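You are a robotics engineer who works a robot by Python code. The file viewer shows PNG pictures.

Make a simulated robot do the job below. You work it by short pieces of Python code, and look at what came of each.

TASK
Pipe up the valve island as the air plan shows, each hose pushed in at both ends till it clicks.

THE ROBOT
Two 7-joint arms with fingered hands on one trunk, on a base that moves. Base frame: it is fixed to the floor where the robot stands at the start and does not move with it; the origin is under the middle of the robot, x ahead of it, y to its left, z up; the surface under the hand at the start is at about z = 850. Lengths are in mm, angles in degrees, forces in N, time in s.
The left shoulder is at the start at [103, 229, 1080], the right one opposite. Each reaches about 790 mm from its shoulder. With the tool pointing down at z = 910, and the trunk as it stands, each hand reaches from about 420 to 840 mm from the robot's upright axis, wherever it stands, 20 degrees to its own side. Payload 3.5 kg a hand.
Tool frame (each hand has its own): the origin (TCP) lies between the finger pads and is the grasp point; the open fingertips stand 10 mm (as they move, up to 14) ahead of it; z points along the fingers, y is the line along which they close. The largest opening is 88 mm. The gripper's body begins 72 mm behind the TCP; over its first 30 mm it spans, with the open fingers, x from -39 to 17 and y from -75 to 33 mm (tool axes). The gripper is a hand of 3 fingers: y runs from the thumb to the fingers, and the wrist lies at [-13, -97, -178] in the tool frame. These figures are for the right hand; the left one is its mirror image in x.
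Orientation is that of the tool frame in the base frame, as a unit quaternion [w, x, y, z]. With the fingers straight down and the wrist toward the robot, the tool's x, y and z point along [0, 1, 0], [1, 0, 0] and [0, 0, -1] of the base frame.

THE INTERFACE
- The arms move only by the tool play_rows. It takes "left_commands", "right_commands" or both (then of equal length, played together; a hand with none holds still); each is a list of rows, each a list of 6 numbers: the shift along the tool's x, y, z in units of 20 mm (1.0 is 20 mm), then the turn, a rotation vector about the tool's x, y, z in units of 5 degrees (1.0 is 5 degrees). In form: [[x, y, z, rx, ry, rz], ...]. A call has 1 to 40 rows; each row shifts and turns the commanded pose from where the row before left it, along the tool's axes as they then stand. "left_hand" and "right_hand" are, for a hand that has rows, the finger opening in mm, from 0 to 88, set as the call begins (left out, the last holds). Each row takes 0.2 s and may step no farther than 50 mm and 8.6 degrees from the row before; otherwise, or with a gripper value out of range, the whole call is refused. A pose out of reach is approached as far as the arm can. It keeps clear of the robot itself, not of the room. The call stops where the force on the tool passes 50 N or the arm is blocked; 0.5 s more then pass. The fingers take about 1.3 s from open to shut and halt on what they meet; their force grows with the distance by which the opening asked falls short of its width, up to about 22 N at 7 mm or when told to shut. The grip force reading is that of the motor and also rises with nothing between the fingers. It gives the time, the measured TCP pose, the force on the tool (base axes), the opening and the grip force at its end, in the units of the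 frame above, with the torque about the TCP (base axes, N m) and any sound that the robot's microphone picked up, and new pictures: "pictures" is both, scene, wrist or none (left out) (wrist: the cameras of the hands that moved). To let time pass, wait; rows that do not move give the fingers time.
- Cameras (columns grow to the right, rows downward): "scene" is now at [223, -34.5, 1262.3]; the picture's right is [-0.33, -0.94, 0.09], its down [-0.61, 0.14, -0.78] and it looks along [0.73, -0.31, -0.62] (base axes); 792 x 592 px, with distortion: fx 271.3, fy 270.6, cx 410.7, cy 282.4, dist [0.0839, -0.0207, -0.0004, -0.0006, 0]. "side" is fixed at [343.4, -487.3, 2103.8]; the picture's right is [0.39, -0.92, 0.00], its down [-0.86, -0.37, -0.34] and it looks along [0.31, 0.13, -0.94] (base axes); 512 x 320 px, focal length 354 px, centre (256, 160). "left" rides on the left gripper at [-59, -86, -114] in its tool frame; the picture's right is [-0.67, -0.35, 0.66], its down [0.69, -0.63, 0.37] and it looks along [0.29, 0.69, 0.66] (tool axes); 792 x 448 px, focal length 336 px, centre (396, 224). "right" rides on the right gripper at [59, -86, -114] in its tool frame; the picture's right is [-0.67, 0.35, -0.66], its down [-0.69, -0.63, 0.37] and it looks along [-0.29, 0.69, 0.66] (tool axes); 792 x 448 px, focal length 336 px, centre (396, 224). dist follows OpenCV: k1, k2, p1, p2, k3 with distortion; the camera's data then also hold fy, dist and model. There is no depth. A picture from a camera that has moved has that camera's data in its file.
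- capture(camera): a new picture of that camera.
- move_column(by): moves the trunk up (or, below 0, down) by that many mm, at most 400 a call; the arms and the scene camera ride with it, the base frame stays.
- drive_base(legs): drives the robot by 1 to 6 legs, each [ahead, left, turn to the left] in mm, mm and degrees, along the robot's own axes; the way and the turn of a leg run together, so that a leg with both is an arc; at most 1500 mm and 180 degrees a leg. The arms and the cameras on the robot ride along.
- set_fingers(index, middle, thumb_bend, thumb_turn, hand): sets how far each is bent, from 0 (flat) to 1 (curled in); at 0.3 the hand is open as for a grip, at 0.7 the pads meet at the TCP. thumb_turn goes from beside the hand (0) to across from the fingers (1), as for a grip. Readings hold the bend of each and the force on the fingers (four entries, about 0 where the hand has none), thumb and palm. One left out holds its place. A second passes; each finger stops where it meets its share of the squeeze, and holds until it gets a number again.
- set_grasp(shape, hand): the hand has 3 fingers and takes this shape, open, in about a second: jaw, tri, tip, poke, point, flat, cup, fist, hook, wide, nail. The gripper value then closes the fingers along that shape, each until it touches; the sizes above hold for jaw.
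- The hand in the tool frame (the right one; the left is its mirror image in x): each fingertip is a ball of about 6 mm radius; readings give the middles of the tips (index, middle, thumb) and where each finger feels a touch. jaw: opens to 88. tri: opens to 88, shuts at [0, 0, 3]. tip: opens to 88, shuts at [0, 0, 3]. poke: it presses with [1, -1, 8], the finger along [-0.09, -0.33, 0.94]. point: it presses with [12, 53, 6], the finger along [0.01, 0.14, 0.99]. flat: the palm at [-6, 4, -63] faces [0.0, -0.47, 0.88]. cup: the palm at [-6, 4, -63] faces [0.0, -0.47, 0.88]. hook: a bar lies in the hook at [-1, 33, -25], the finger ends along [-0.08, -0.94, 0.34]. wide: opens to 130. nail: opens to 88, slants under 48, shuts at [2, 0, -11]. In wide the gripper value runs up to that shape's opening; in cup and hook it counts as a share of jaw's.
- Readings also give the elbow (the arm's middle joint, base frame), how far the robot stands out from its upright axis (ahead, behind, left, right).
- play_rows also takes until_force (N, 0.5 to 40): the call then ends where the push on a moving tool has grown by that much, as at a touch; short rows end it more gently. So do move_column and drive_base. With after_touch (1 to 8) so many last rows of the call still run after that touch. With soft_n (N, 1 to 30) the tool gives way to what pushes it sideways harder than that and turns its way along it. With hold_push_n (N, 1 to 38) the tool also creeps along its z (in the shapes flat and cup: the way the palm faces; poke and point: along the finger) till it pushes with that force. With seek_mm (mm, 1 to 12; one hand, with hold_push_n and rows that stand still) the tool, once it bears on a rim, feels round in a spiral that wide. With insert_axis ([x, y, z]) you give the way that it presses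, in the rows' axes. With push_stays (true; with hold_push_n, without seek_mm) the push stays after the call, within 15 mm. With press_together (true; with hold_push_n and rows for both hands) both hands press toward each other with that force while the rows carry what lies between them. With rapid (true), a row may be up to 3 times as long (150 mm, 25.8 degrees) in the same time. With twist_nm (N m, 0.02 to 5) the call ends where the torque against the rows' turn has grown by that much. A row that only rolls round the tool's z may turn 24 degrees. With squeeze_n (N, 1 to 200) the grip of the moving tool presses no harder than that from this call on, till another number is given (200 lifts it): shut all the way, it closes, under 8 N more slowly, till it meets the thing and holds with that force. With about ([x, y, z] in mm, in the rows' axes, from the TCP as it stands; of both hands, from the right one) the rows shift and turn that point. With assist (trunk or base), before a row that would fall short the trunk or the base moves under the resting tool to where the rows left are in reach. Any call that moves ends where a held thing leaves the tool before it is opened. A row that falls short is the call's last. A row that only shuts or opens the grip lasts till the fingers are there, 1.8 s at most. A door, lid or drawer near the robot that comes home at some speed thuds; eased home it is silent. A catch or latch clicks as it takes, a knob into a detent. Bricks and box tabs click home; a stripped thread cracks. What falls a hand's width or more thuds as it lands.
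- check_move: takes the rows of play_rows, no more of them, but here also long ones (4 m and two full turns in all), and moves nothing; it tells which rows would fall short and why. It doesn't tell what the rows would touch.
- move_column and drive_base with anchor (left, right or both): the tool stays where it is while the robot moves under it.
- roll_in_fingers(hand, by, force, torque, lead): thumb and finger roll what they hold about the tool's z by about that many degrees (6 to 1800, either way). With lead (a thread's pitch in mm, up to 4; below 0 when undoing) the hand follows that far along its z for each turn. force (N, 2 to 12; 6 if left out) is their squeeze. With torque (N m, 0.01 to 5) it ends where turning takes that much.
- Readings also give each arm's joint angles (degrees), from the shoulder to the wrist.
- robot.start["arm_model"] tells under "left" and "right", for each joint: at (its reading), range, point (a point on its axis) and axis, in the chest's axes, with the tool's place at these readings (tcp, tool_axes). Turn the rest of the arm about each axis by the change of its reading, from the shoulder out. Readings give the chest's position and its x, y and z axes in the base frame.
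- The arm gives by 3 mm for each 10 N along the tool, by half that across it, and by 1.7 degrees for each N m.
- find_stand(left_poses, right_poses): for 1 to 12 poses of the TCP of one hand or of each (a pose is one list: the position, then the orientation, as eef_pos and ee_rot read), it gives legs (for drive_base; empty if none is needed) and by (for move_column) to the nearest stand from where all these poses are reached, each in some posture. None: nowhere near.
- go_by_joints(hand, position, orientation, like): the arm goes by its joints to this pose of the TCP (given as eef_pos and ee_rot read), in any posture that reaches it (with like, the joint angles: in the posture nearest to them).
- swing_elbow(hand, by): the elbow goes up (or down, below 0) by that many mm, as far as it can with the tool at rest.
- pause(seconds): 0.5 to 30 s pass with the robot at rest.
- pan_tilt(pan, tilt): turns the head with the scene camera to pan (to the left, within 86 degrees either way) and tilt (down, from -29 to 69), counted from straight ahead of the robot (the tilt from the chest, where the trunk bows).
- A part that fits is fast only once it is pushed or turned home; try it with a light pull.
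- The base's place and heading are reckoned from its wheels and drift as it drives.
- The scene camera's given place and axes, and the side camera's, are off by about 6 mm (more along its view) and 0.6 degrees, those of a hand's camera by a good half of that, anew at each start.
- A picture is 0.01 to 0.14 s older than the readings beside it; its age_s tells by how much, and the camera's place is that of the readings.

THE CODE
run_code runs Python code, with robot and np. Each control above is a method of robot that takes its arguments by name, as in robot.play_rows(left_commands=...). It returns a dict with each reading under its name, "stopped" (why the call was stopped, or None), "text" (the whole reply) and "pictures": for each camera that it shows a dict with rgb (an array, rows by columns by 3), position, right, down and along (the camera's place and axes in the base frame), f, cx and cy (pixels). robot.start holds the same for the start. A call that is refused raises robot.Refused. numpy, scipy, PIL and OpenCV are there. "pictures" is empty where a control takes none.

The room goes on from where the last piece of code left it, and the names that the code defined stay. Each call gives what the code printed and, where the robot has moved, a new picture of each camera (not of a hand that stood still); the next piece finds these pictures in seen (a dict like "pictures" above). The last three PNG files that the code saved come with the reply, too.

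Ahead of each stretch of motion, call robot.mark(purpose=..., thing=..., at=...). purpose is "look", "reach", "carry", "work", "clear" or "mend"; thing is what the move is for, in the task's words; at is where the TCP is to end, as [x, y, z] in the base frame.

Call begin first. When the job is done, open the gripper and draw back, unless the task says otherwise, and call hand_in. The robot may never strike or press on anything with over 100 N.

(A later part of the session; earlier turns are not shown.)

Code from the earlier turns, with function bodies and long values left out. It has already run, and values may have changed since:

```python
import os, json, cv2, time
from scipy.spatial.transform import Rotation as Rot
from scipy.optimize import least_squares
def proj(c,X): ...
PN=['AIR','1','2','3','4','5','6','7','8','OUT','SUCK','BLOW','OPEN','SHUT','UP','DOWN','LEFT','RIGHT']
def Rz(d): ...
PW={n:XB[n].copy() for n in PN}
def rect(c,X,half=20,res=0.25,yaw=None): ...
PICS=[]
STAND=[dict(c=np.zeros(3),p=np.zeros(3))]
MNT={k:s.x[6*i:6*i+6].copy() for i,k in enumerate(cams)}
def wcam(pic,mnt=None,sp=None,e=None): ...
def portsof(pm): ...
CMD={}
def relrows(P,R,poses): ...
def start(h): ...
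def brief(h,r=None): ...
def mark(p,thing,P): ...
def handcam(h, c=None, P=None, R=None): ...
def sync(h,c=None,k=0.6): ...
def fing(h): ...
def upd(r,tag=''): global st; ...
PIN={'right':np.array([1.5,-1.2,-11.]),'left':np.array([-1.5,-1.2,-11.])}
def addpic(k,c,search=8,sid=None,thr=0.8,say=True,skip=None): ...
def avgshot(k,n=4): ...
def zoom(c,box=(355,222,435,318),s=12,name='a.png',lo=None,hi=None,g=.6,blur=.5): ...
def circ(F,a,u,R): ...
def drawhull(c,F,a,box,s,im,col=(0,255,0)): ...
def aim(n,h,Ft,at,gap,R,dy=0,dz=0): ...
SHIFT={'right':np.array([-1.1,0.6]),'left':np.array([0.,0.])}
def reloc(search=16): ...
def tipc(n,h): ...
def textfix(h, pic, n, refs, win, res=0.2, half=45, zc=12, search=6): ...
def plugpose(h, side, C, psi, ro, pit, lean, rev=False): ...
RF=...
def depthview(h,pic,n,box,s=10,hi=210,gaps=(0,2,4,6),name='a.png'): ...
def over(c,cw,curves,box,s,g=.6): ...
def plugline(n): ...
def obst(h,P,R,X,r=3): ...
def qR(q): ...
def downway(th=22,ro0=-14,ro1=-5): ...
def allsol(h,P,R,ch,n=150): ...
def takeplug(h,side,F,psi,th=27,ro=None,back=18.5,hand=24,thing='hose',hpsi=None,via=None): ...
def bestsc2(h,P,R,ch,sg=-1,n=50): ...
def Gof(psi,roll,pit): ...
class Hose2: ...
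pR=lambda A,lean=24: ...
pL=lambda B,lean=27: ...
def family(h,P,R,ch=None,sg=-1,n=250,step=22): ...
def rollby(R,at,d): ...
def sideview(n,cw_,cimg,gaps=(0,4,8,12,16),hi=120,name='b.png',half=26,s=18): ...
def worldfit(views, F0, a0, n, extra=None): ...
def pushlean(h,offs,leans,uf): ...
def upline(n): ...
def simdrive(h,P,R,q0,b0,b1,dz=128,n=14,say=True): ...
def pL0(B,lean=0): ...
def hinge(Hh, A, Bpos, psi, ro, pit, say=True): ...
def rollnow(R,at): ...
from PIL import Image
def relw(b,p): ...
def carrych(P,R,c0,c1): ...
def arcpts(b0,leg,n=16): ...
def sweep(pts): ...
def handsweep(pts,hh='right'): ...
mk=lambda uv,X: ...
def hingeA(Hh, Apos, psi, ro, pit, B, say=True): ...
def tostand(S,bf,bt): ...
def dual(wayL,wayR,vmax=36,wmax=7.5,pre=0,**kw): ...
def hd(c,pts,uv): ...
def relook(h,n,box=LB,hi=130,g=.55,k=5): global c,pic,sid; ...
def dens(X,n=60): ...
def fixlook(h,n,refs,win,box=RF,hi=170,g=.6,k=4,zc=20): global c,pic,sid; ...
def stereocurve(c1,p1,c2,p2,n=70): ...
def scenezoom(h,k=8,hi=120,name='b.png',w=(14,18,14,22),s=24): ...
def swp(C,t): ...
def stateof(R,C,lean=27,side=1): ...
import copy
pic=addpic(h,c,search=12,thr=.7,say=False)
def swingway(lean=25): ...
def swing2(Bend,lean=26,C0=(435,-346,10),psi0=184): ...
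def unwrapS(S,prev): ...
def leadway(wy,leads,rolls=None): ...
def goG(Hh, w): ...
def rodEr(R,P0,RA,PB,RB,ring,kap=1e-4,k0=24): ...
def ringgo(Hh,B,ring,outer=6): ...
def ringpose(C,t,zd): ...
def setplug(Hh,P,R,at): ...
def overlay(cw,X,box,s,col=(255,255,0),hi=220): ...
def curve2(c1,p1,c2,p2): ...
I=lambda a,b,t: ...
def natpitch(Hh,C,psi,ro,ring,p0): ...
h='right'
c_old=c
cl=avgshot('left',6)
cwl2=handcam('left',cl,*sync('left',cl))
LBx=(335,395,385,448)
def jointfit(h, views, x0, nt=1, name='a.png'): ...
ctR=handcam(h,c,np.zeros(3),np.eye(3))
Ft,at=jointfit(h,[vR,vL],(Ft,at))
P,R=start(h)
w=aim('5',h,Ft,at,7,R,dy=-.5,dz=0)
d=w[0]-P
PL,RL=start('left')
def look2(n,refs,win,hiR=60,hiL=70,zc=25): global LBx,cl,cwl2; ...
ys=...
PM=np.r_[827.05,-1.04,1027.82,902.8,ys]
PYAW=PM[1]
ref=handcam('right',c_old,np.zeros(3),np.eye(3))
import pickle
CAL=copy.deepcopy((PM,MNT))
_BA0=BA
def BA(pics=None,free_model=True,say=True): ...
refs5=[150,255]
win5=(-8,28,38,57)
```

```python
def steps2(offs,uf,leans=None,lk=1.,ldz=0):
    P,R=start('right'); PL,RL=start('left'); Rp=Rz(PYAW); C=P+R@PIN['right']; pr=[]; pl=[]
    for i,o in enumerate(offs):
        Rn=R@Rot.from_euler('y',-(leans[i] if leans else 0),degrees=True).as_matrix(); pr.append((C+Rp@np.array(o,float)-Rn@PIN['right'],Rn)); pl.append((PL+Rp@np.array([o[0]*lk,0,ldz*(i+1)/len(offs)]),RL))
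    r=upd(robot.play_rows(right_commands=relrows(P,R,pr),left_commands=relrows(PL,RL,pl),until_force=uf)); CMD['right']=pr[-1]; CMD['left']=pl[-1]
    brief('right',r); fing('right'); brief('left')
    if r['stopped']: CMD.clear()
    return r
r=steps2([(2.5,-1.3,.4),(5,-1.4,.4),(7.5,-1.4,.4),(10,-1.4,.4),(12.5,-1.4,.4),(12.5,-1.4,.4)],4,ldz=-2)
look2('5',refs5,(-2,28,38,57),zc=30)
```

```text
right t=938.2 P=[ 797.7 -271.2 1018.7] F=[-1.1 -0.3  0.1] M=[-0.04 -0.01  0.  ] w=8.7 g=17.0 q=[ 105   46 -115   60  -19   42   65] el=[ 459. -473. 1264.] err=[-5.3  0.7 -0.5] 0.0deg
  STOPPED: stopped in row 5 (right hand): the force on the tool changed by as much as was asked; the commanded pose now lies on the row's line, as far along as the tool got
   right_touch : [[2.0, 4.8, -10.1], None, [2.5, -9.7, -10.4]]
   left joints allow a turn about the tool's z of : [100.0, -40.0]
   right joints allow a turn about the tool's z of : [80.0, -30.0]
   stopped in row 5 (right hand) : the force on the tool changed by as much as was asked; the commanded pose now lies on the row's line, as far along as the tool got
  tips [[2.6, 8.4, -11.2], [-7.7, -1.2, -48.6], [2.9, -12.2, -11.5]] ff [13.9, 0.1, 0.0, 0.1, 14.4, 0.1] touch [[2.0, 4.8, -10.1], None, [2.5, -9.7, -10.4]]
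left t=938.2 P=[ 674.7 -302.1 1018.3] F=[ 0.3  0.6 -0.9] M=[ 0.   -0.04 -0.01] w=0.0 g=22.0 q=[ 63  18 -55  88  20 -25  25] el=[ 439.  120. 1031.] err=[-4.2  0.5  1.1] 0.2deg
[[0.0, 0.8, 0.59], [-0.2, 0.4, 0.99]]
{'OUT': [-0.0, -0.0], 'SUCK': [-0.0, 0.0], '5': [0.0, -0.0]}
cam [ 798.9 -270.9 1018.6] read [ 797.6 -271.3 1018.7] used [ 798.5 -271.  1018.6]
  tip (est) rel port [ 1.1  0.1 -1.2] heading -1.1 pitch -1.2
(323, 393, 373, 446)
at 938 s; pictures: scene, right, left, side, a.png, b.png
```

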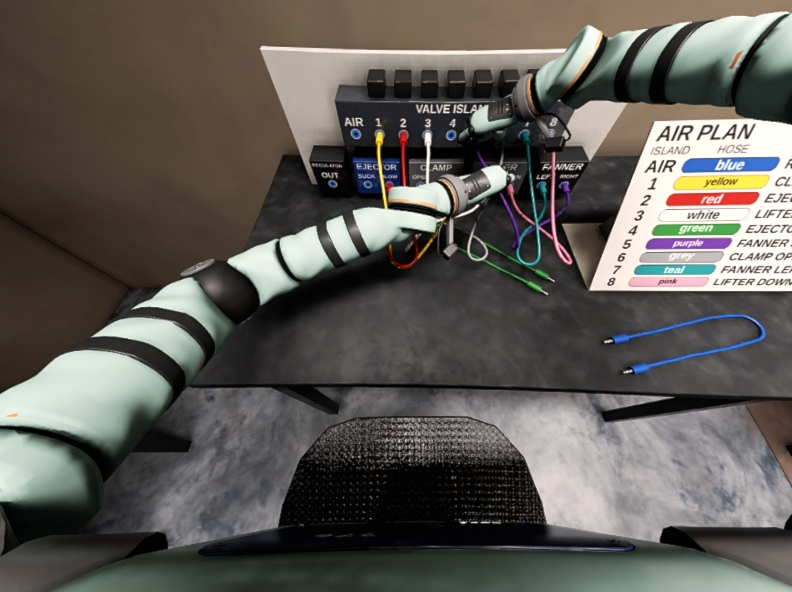

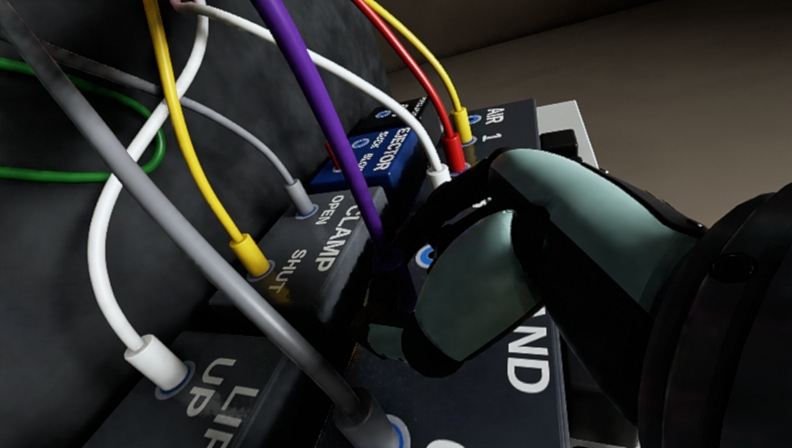

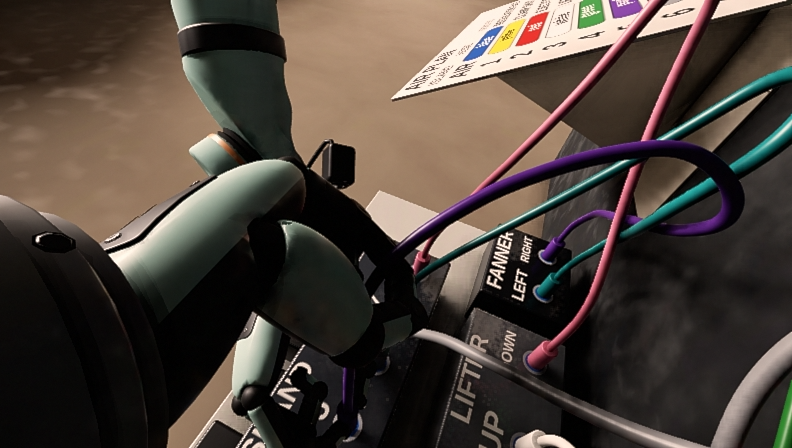

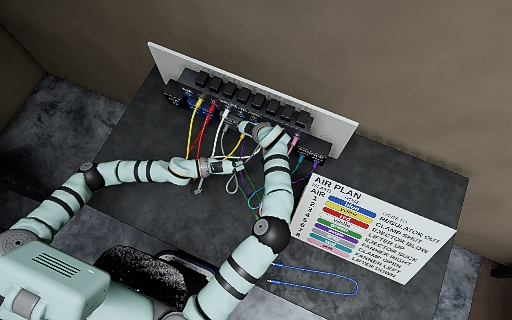

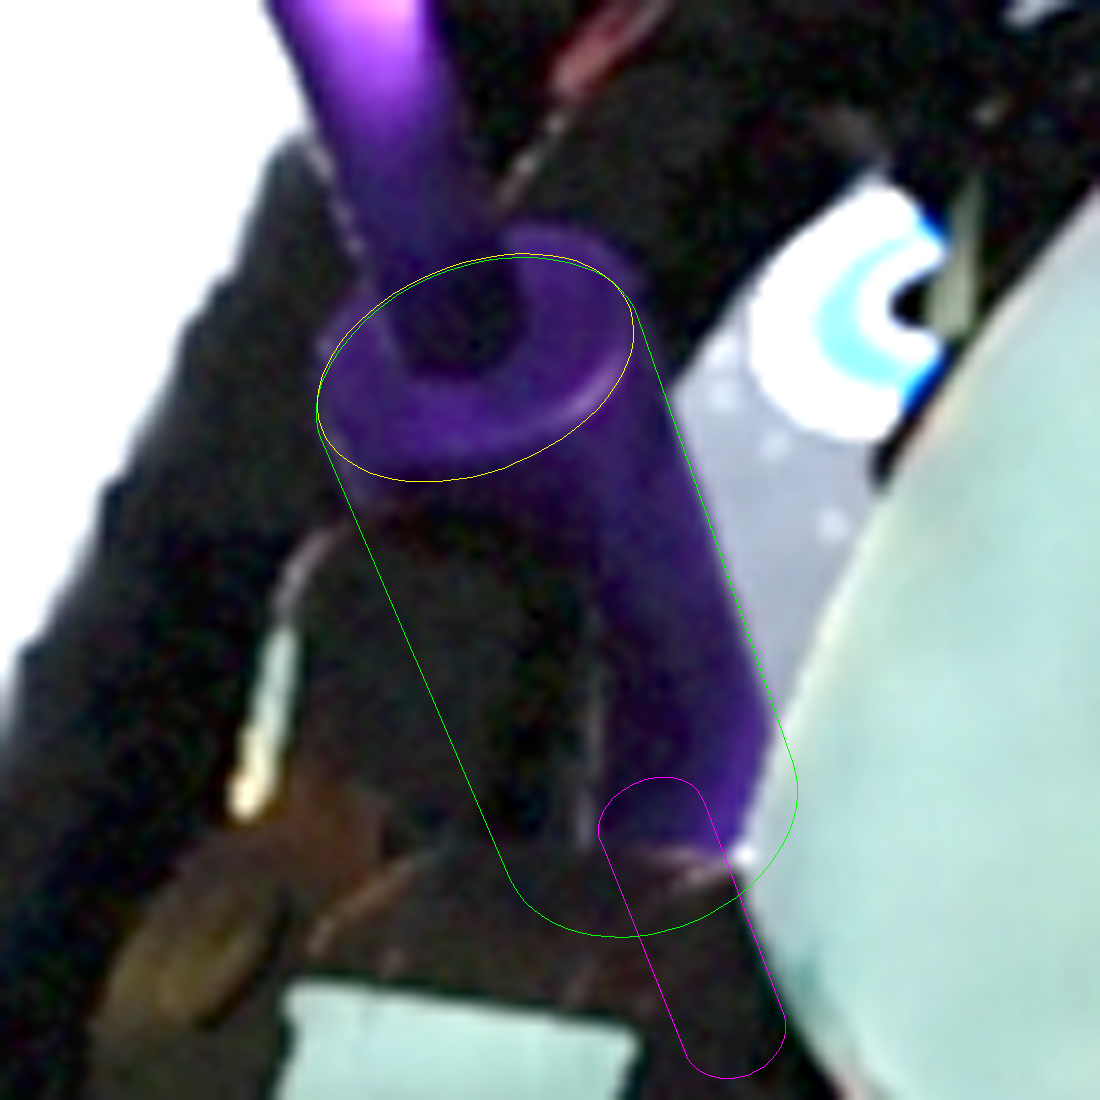

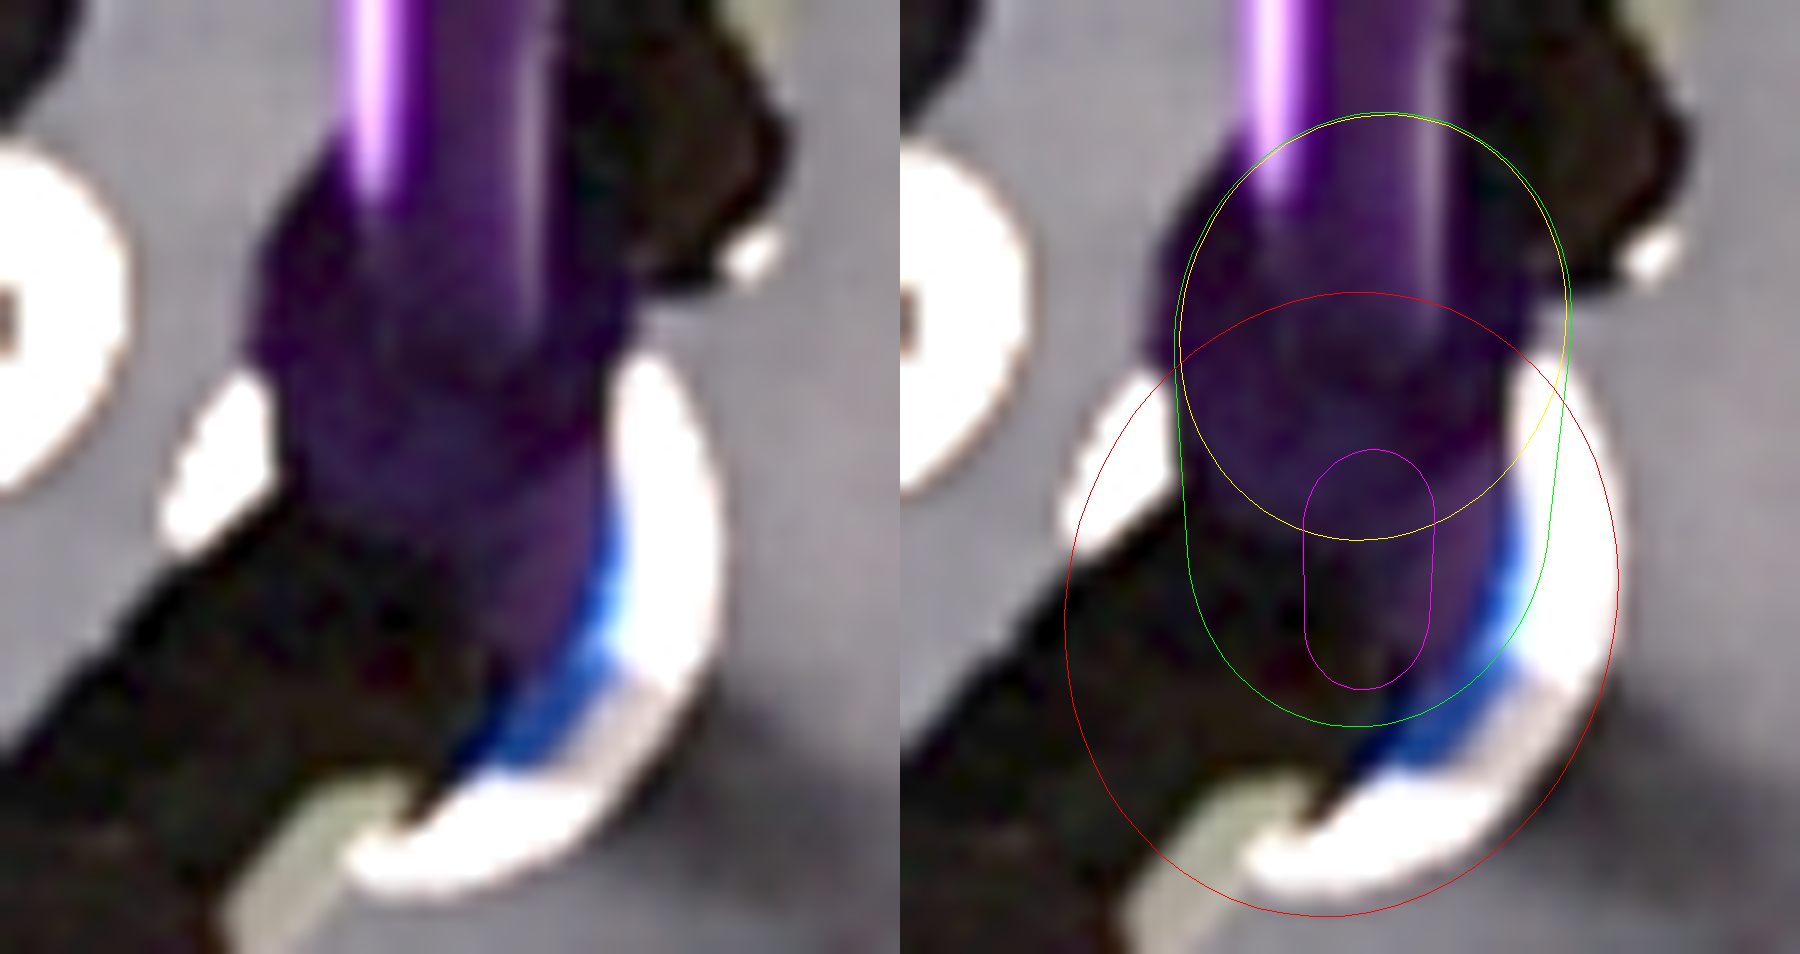

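```python
cl=avgshot('left',8); cwl2=handcam('left',cl,*sync('left',cl)); c=avgshot(h,6)
Image.fromarray(np.hstack([zoom(cl,LBx,18,None,hi=230,g=.45),zoom(cl,LBx,18,None,hi=110,g=.6)])).save('a.png')
Image.fromarray(zoom(c,RF,10,None,hi=130,g=.45)).save('b.png')
```

```text
at 938 s; pictures: a.png, b.png
```

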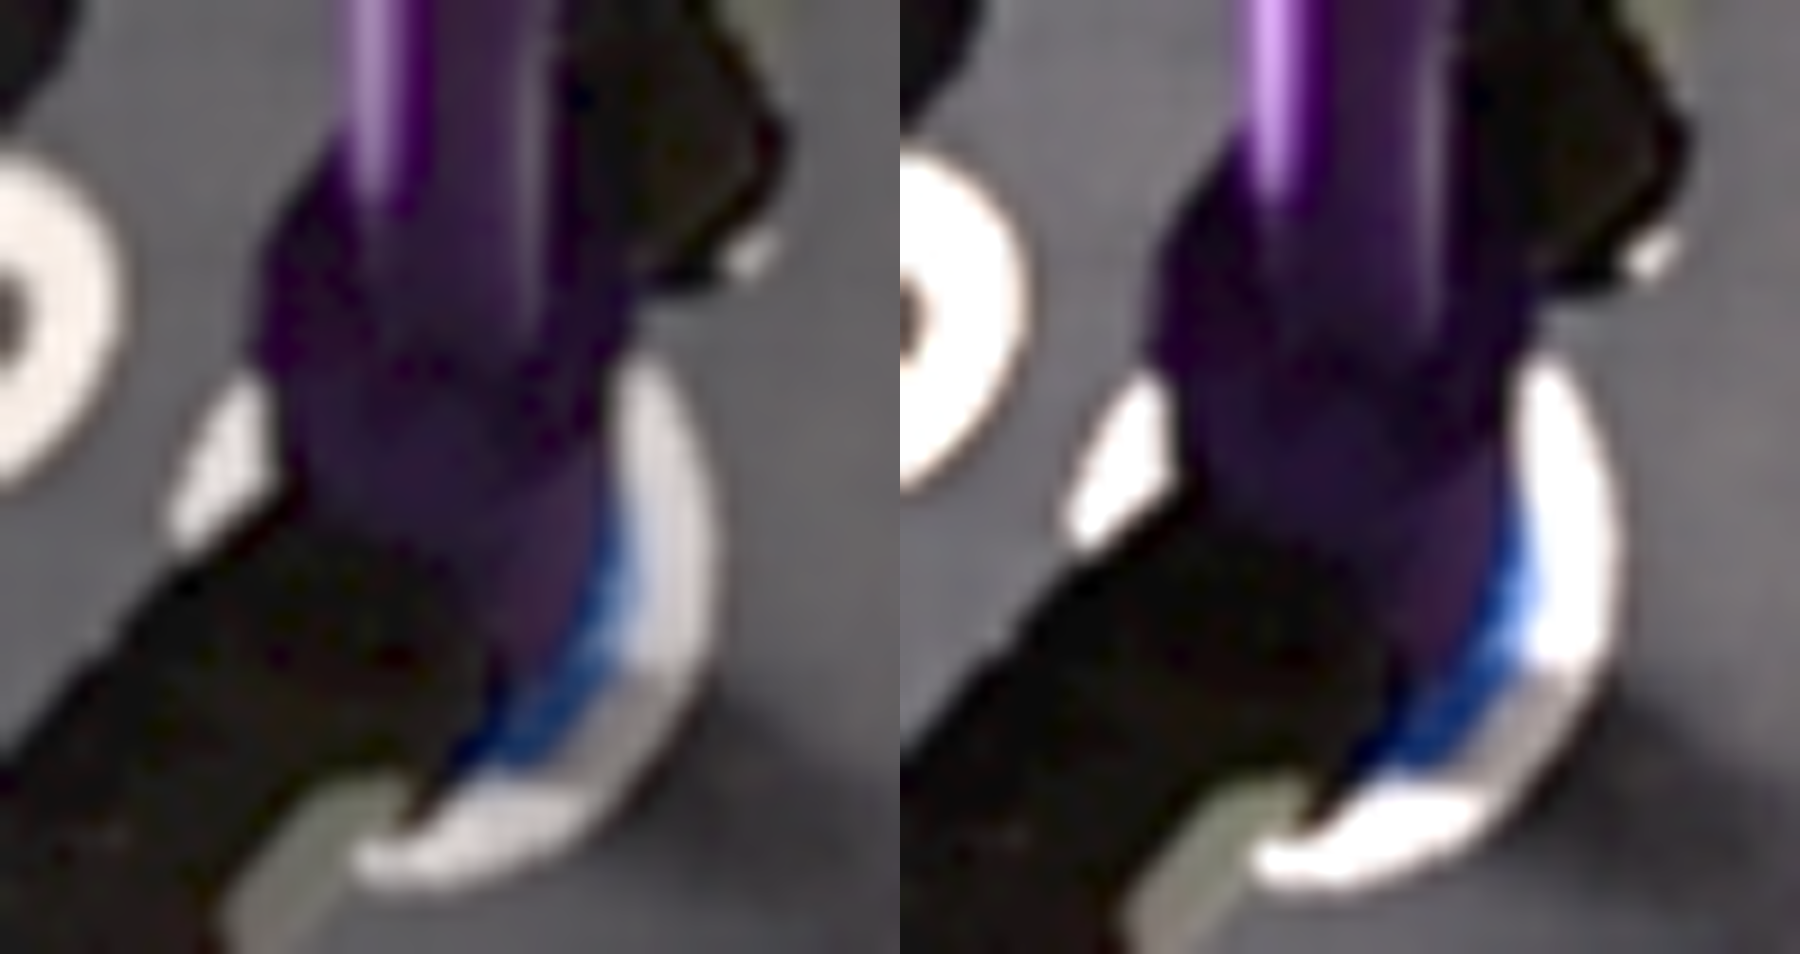

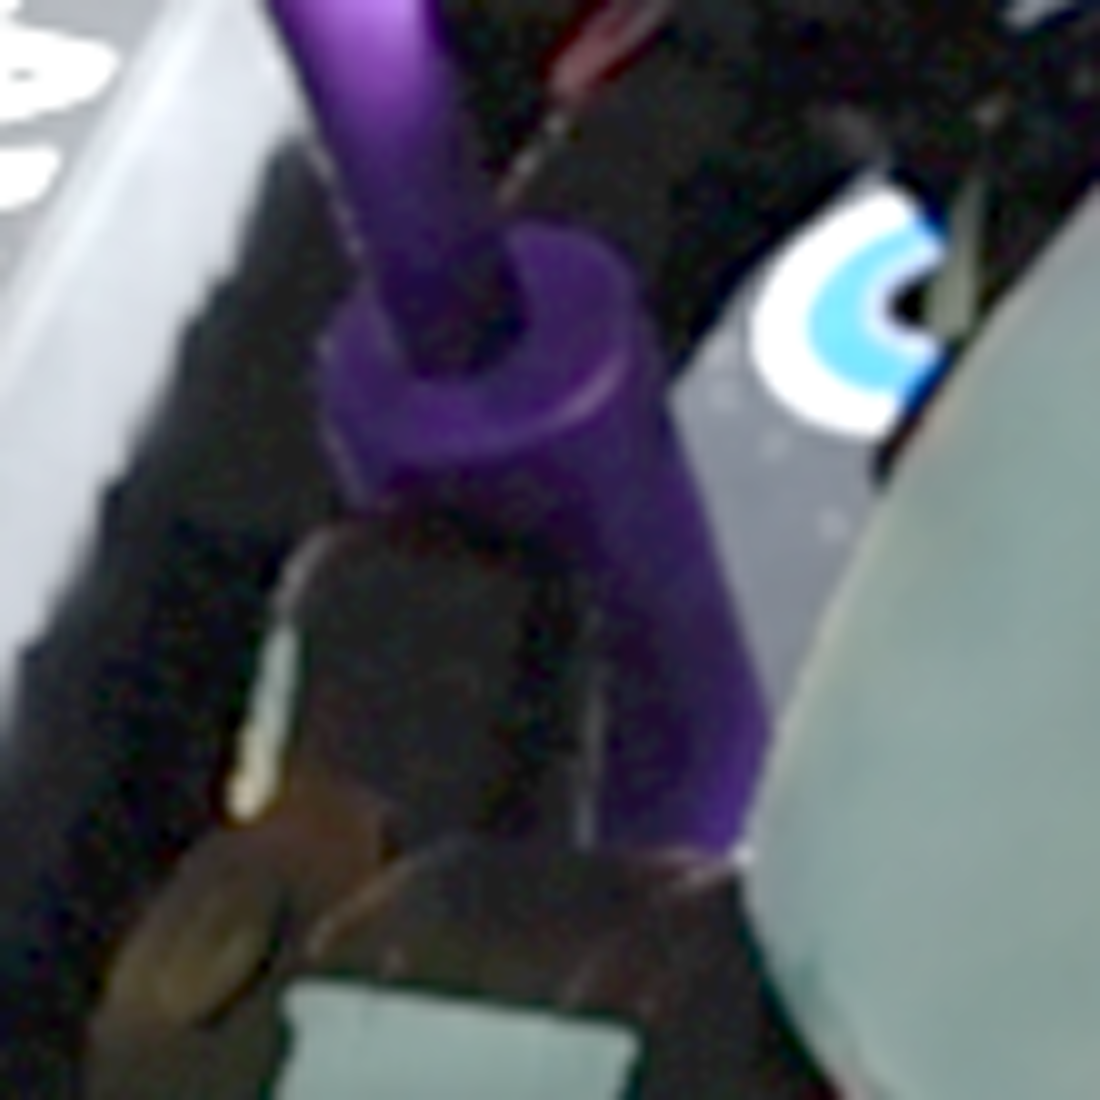

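```python
def ringshift(cw,n,box,s,pts):
    uv=(np.array(pts,float)+.5)/s-.5+box[:2]; ax_=Rz(PYAW)@[1,0,0]
    o=least_squares(lambda x: np.r_[hd(cw,circ(PW[n],ax_,0,x[2]),uv+x[:2]),(x[2]-11)/.3],[0,0,11.]); print('ring shift',o.x.round(2),o.fun.round(2)); c2=dict(cw); c2['cx']-=o.x[0]; c2['cy']-=o.x[1]; return c2
cwl3=ringshift(cwl2,'5',LBx,18,[(168,505),(200,430),(240,378),(675,385),(705,455),(720,550),(710,660),(660,770),(585,838),(500,878),(420,891)])
ctR=handcam(h,c,np.zeros(3),np.eye(3))
vR=(ctR,False,RF,10,[(667,395),(718,550),(768,710),(326,440),(348,500)],[(738,848)],[(316,380),(332,325),(520,226),(565,227),(612,252)],np.array(SHIFT[h],float),.7,130)
vL=(cwl3,True,LBx,18,[(635,315),(616,420),(252,340),(268,430)],[(606,520),(582,610),(535,680)],[(262,260),(295,185),(335,138)],np.zeros(2),1.5,110)
Ft,at=jointfit(h,[vR,vL],(Ft,at)); tipc('5',h)
```

```text
ring shift [-0.1   1.62 11.11] [ 0.37  0.22 -0.08  0.04 -0.05 -0.06  0.24  0.43  0.08 -0.14 -0.1   0.38]
front [-14.8  -1.9  -1.3] +- [0.4 0.7] lean 29.1 yaw -0.9 shifts [-0.8  1.2  1.7  0.7] tip [-28.3  -2.1   6.3] +- [0.4 0.5 0.5]
  res [ 0.4 -1.4  0.5 -0.  -0.   0.2 -0.3 -1.4 -0.   0.8 -1.5 -1.3 -1.4 -0.4  0.8  1.3 -0.   1.  -1.2 -3.  -1.4 -3.  -1.8 -1.1  0.6 -0.8 -0.8 -0.5  1.1  0.5] pinch behind front 19.2
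  tip (est) rel port [ 0.4  1.2 -2. ] heading -0.4 pitch -2.0
at 938 s; pictures: a.png
```

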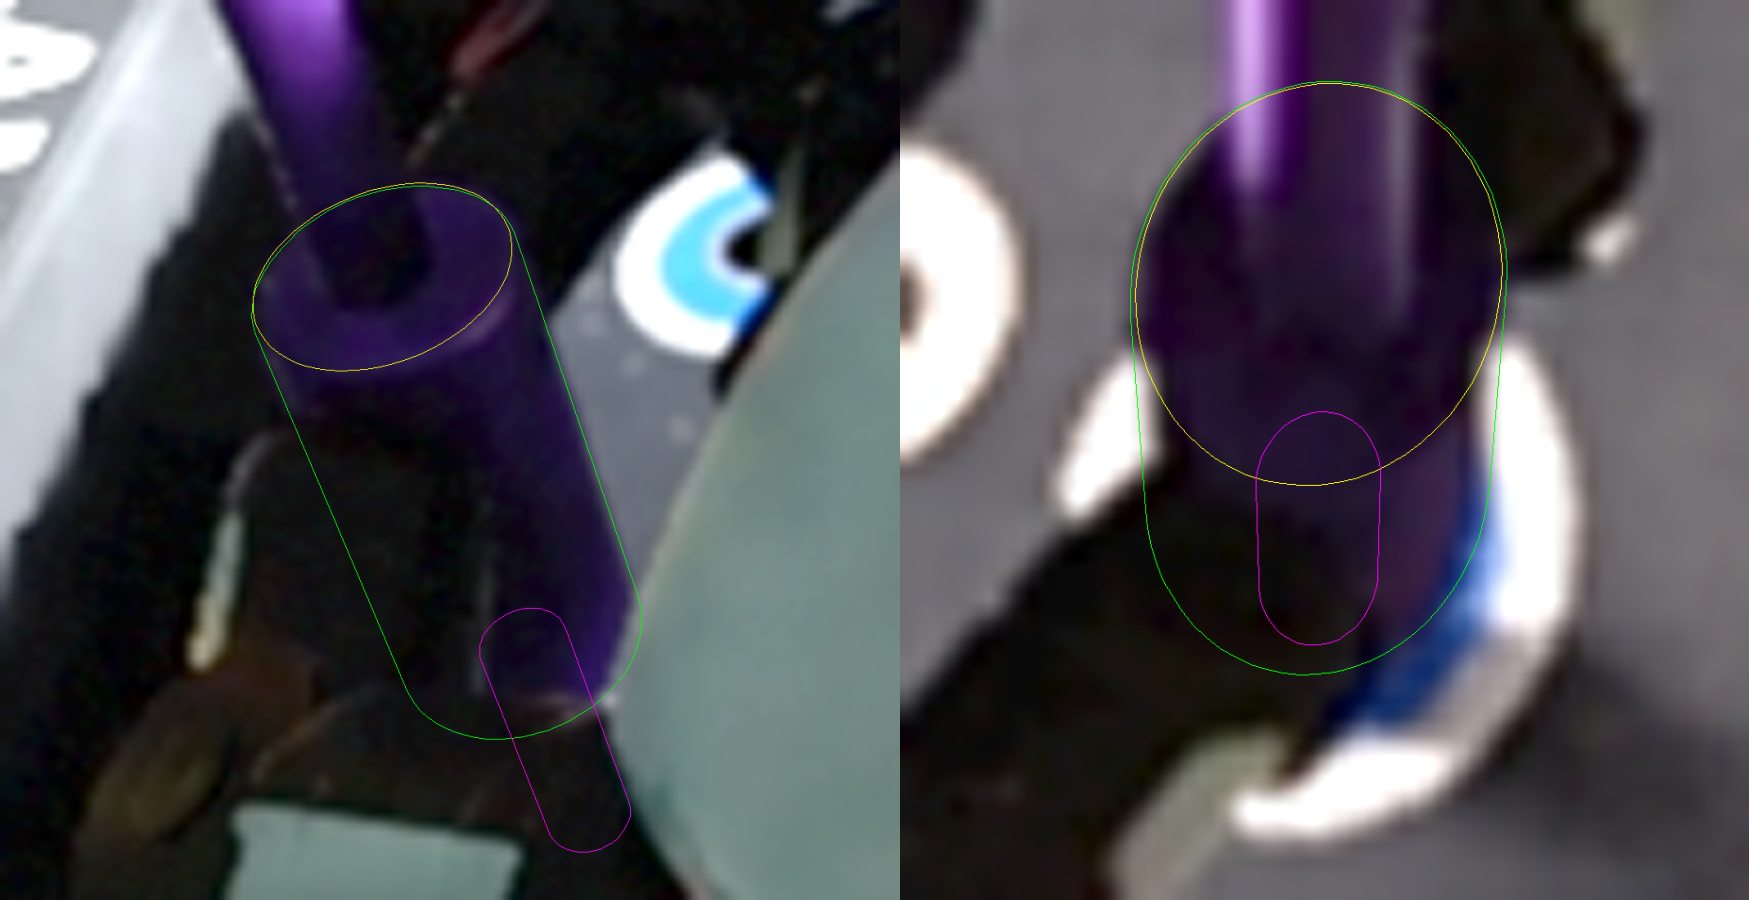

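```python
r=steps2([(-.8,-.7,.7),(-.5,-1.3,1.3),(1.5,-1.3,1.3),(3.5,-1.3,1.3),(5.5,-1.3,1.3),(7,-1.3,1.3),(7,-1.3,1.3)],5,ldz=-2)
look2('5',refs5,(0,28,38,57),zc=30,hiR=110,hiL=150)
```

```text
right t=940.1 P=[ 802.9 -273.  1022.1] F=[-4.3  0.8 -0.2] M=[ 0.02 -0.01  0.  ] w=8.3 g=22.1 q=[ 105   45 -114   57  -20   44   64] el=[ 469. -468. 1258.] err=[-2.6 -0.5  2.2] 0.0deg
   right_touch : [[1.1, 4.2, -8.9], None, [2.8, -8.3, -9.5]]
   left joints allow a turn about the tool's z of : [100.0, -40.0]
   right joints allow a turn about the tool's z of : [190.0, -30.0]
  tips [[2.6, 8.4, -11.2], [-7.7, -1.2, -48.6], [2.9, -12.2, -11.5]] ff [17.3, 0.0, 0.0, 0.1, 17.9, 0.0] touch [[1.1, 4.2, -8.9], None, [2.8, -8.3, -9.5]]
left t=940.1 P=[ 679.4 -302.8 1015.3] F=[ 0.2 -0.3 -0.4] M=[-0.01 -0.02  0.04] w=0.0 g=21.8 q=[ 63  18 -55  86  20 -24  24] el=[ 441.  119. 1034.] err=[-2.6  0.3 -0.3] 0.2deg
[[-0.2, 0.6, 0.52], [-0.2, 0.2, 0.99]]
{'OUT': [-0.3, 0.1], 'SUCK': [0.3, -0.2], '5': [-0.0, 0.1]}
cam [ 804.1 -271.6 1020.7] read [ 802.8 -273.1 1022.1] used [ 804.2 -272.1 1020.8]
  tip (est) rel port [6.1 0.2 0.1] heading -0.4 pitch -1.9
(319, 389, 369, 442)
at 940 s; pictures: scene, right, left, side, a.png, b.png
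```

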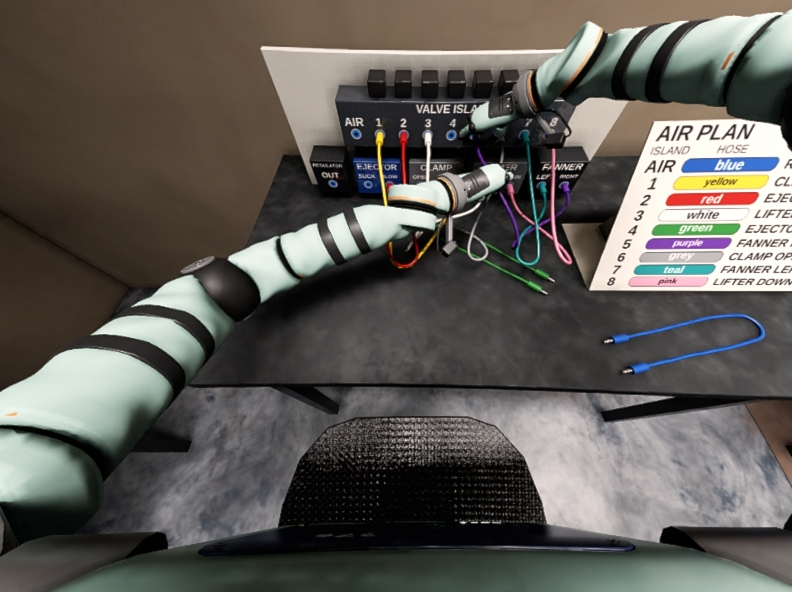

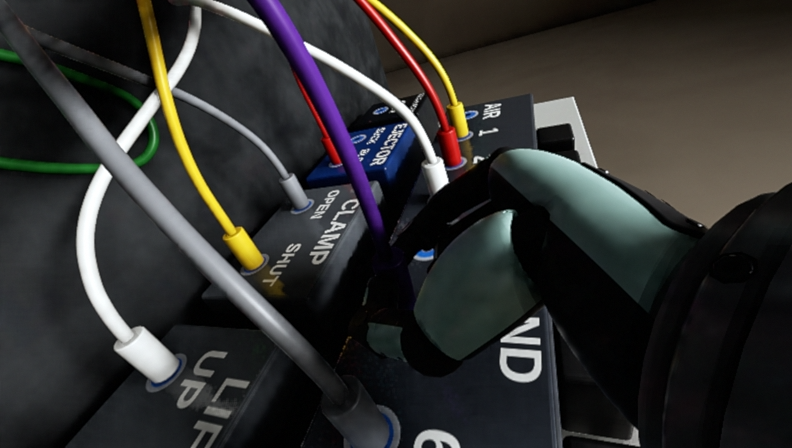

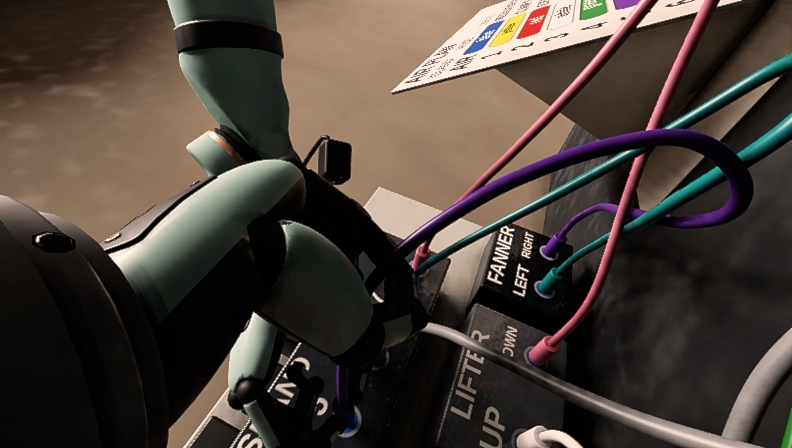

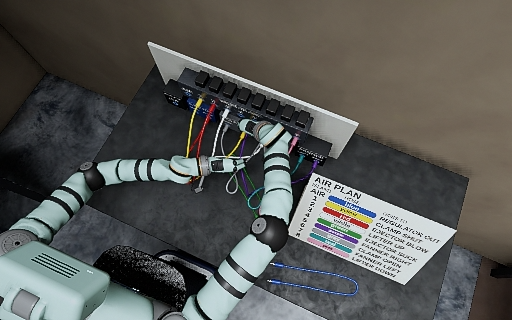

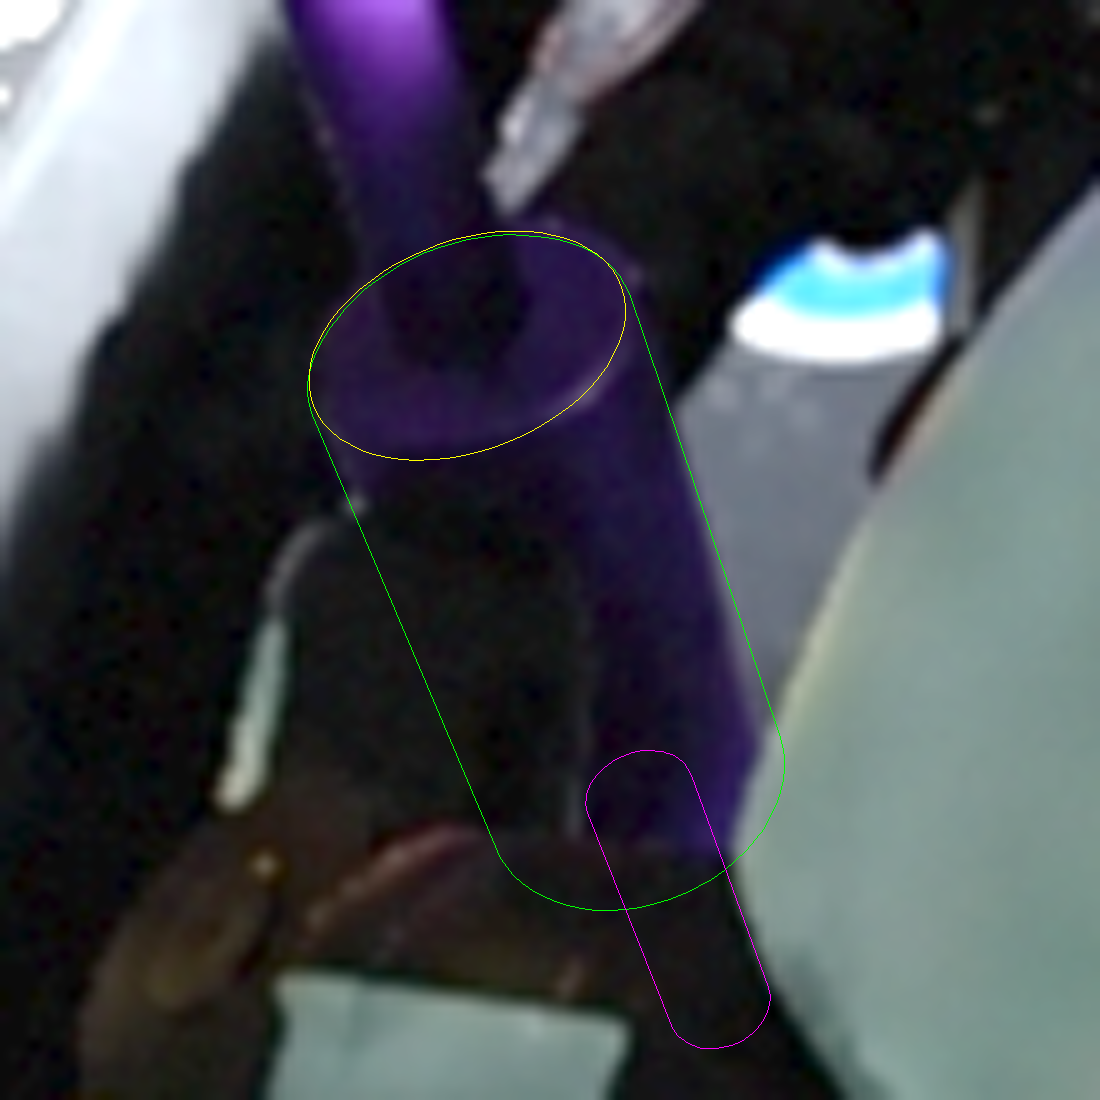

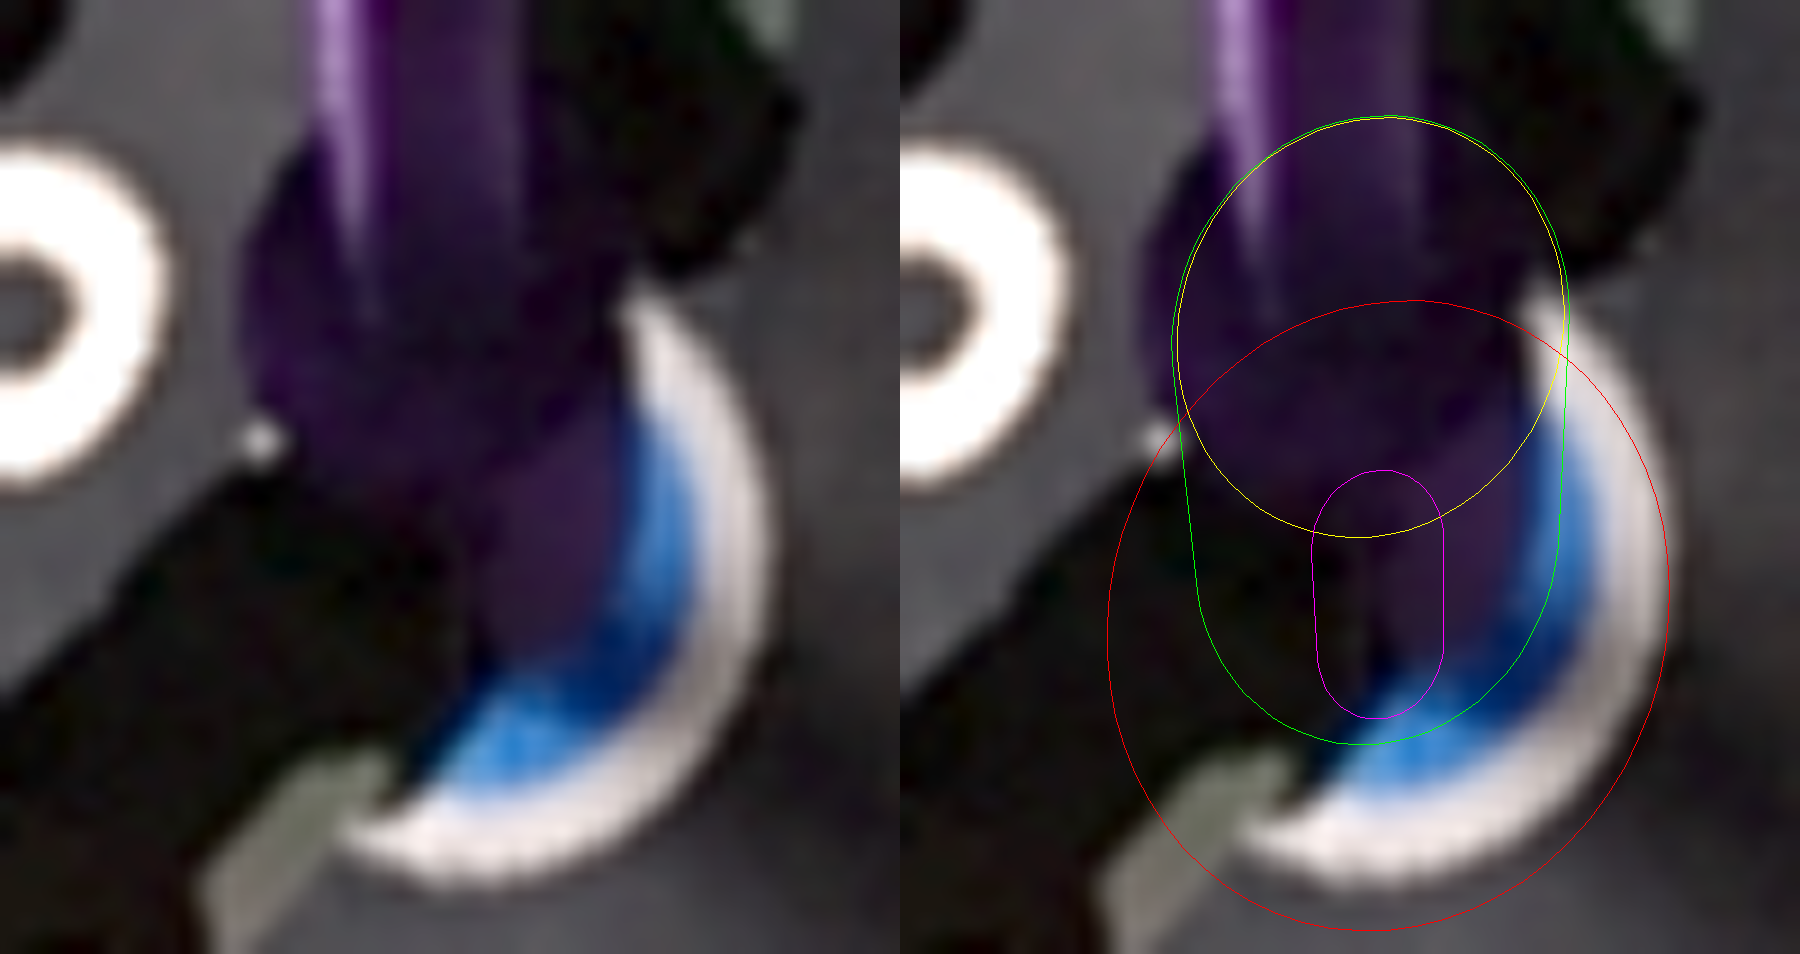

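```python
offs=[(2,.2,-.6),(4.5,.3,-1.2),(7.5,.3,-1.5),(10.5,.3,-1.5),(13,.3,-1.5),(15,.3,-1.5),(17,.3,-1.5),(18.5,.3,-1.5)]
r=steps2(offs,15,leans=[.5,1,1.8,2.5,3.2,3.7,4,4],lk=.65,ldz=-4)
c=avgshot(h,3); pic=addpic(h,c,search=12,thr=.7,say=False)
try: textfix(h,pic,'5',[255],(4,28,38,57),zc=30)
except Exception as e: print(e)
BA([p for p in PICS if p['s']==len(STAND)-1][-10:],free_model=False,say=False)
depthview(h,pic,'5',RF,hi=90,gaps=(0,2,4,6))
```

```text
right t=942.0 P=[ 812.1 -272.3 1020.2] F=[-7.1 -0.9 -1.5] M=[-0.03 -0.04  0.03] w=8.6 g=22.3 q=[ 103   45 -113   56  -19   42   62] el=[ 466. -467. 1251.] err=[-11.2  -0.1   0.4] 0.8deg
  STOPPED: stopped in row 7 (right hand): the force on the tool changed by as much as was asked; the commanded pose now lies on the row's line, as far along as the tool got
   right_touch : [[1.0, 4.5, -9.9], None, [4.6, -7.6, -12.2]]
   left joints allow a turn about the tool's z of : [100.0, -40.0]
   right joints allow a turn about the tool's z of : [70.0, -30.0]
   stopped in row 7 (right hand) : the force on the tool changed by as much as was asked; the commanded pose now lies on the row's line, as far along as the tool got
  tips [[2.6, 8.4, -11.2], [-7.7, -1.2, -48.6], [4.8, -12.4, -12.8]] ff [19.4, 0.0, 0.1, 0.0, 20.8, 0.0] touch [[1.0, 4.5, -9.9], None, [4.6, -7.6, -12.2]]
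left t=942.0 P=[ 689.6 -304.1 1011.8] F=[ 0.   0.1 -0.4] M=[-0.02  0.01  0.  ] w=0.0 g=21.9 q=[ 64  18 -56  84  20 -21  24] el=[ 442.  112. 1042.] err=[-3.4 -1.1 -0.2] 0.1deg
[[-0.8, 0.8, 0.99]]
at 942 s; pictures: scene, right, left, side, a.png
```

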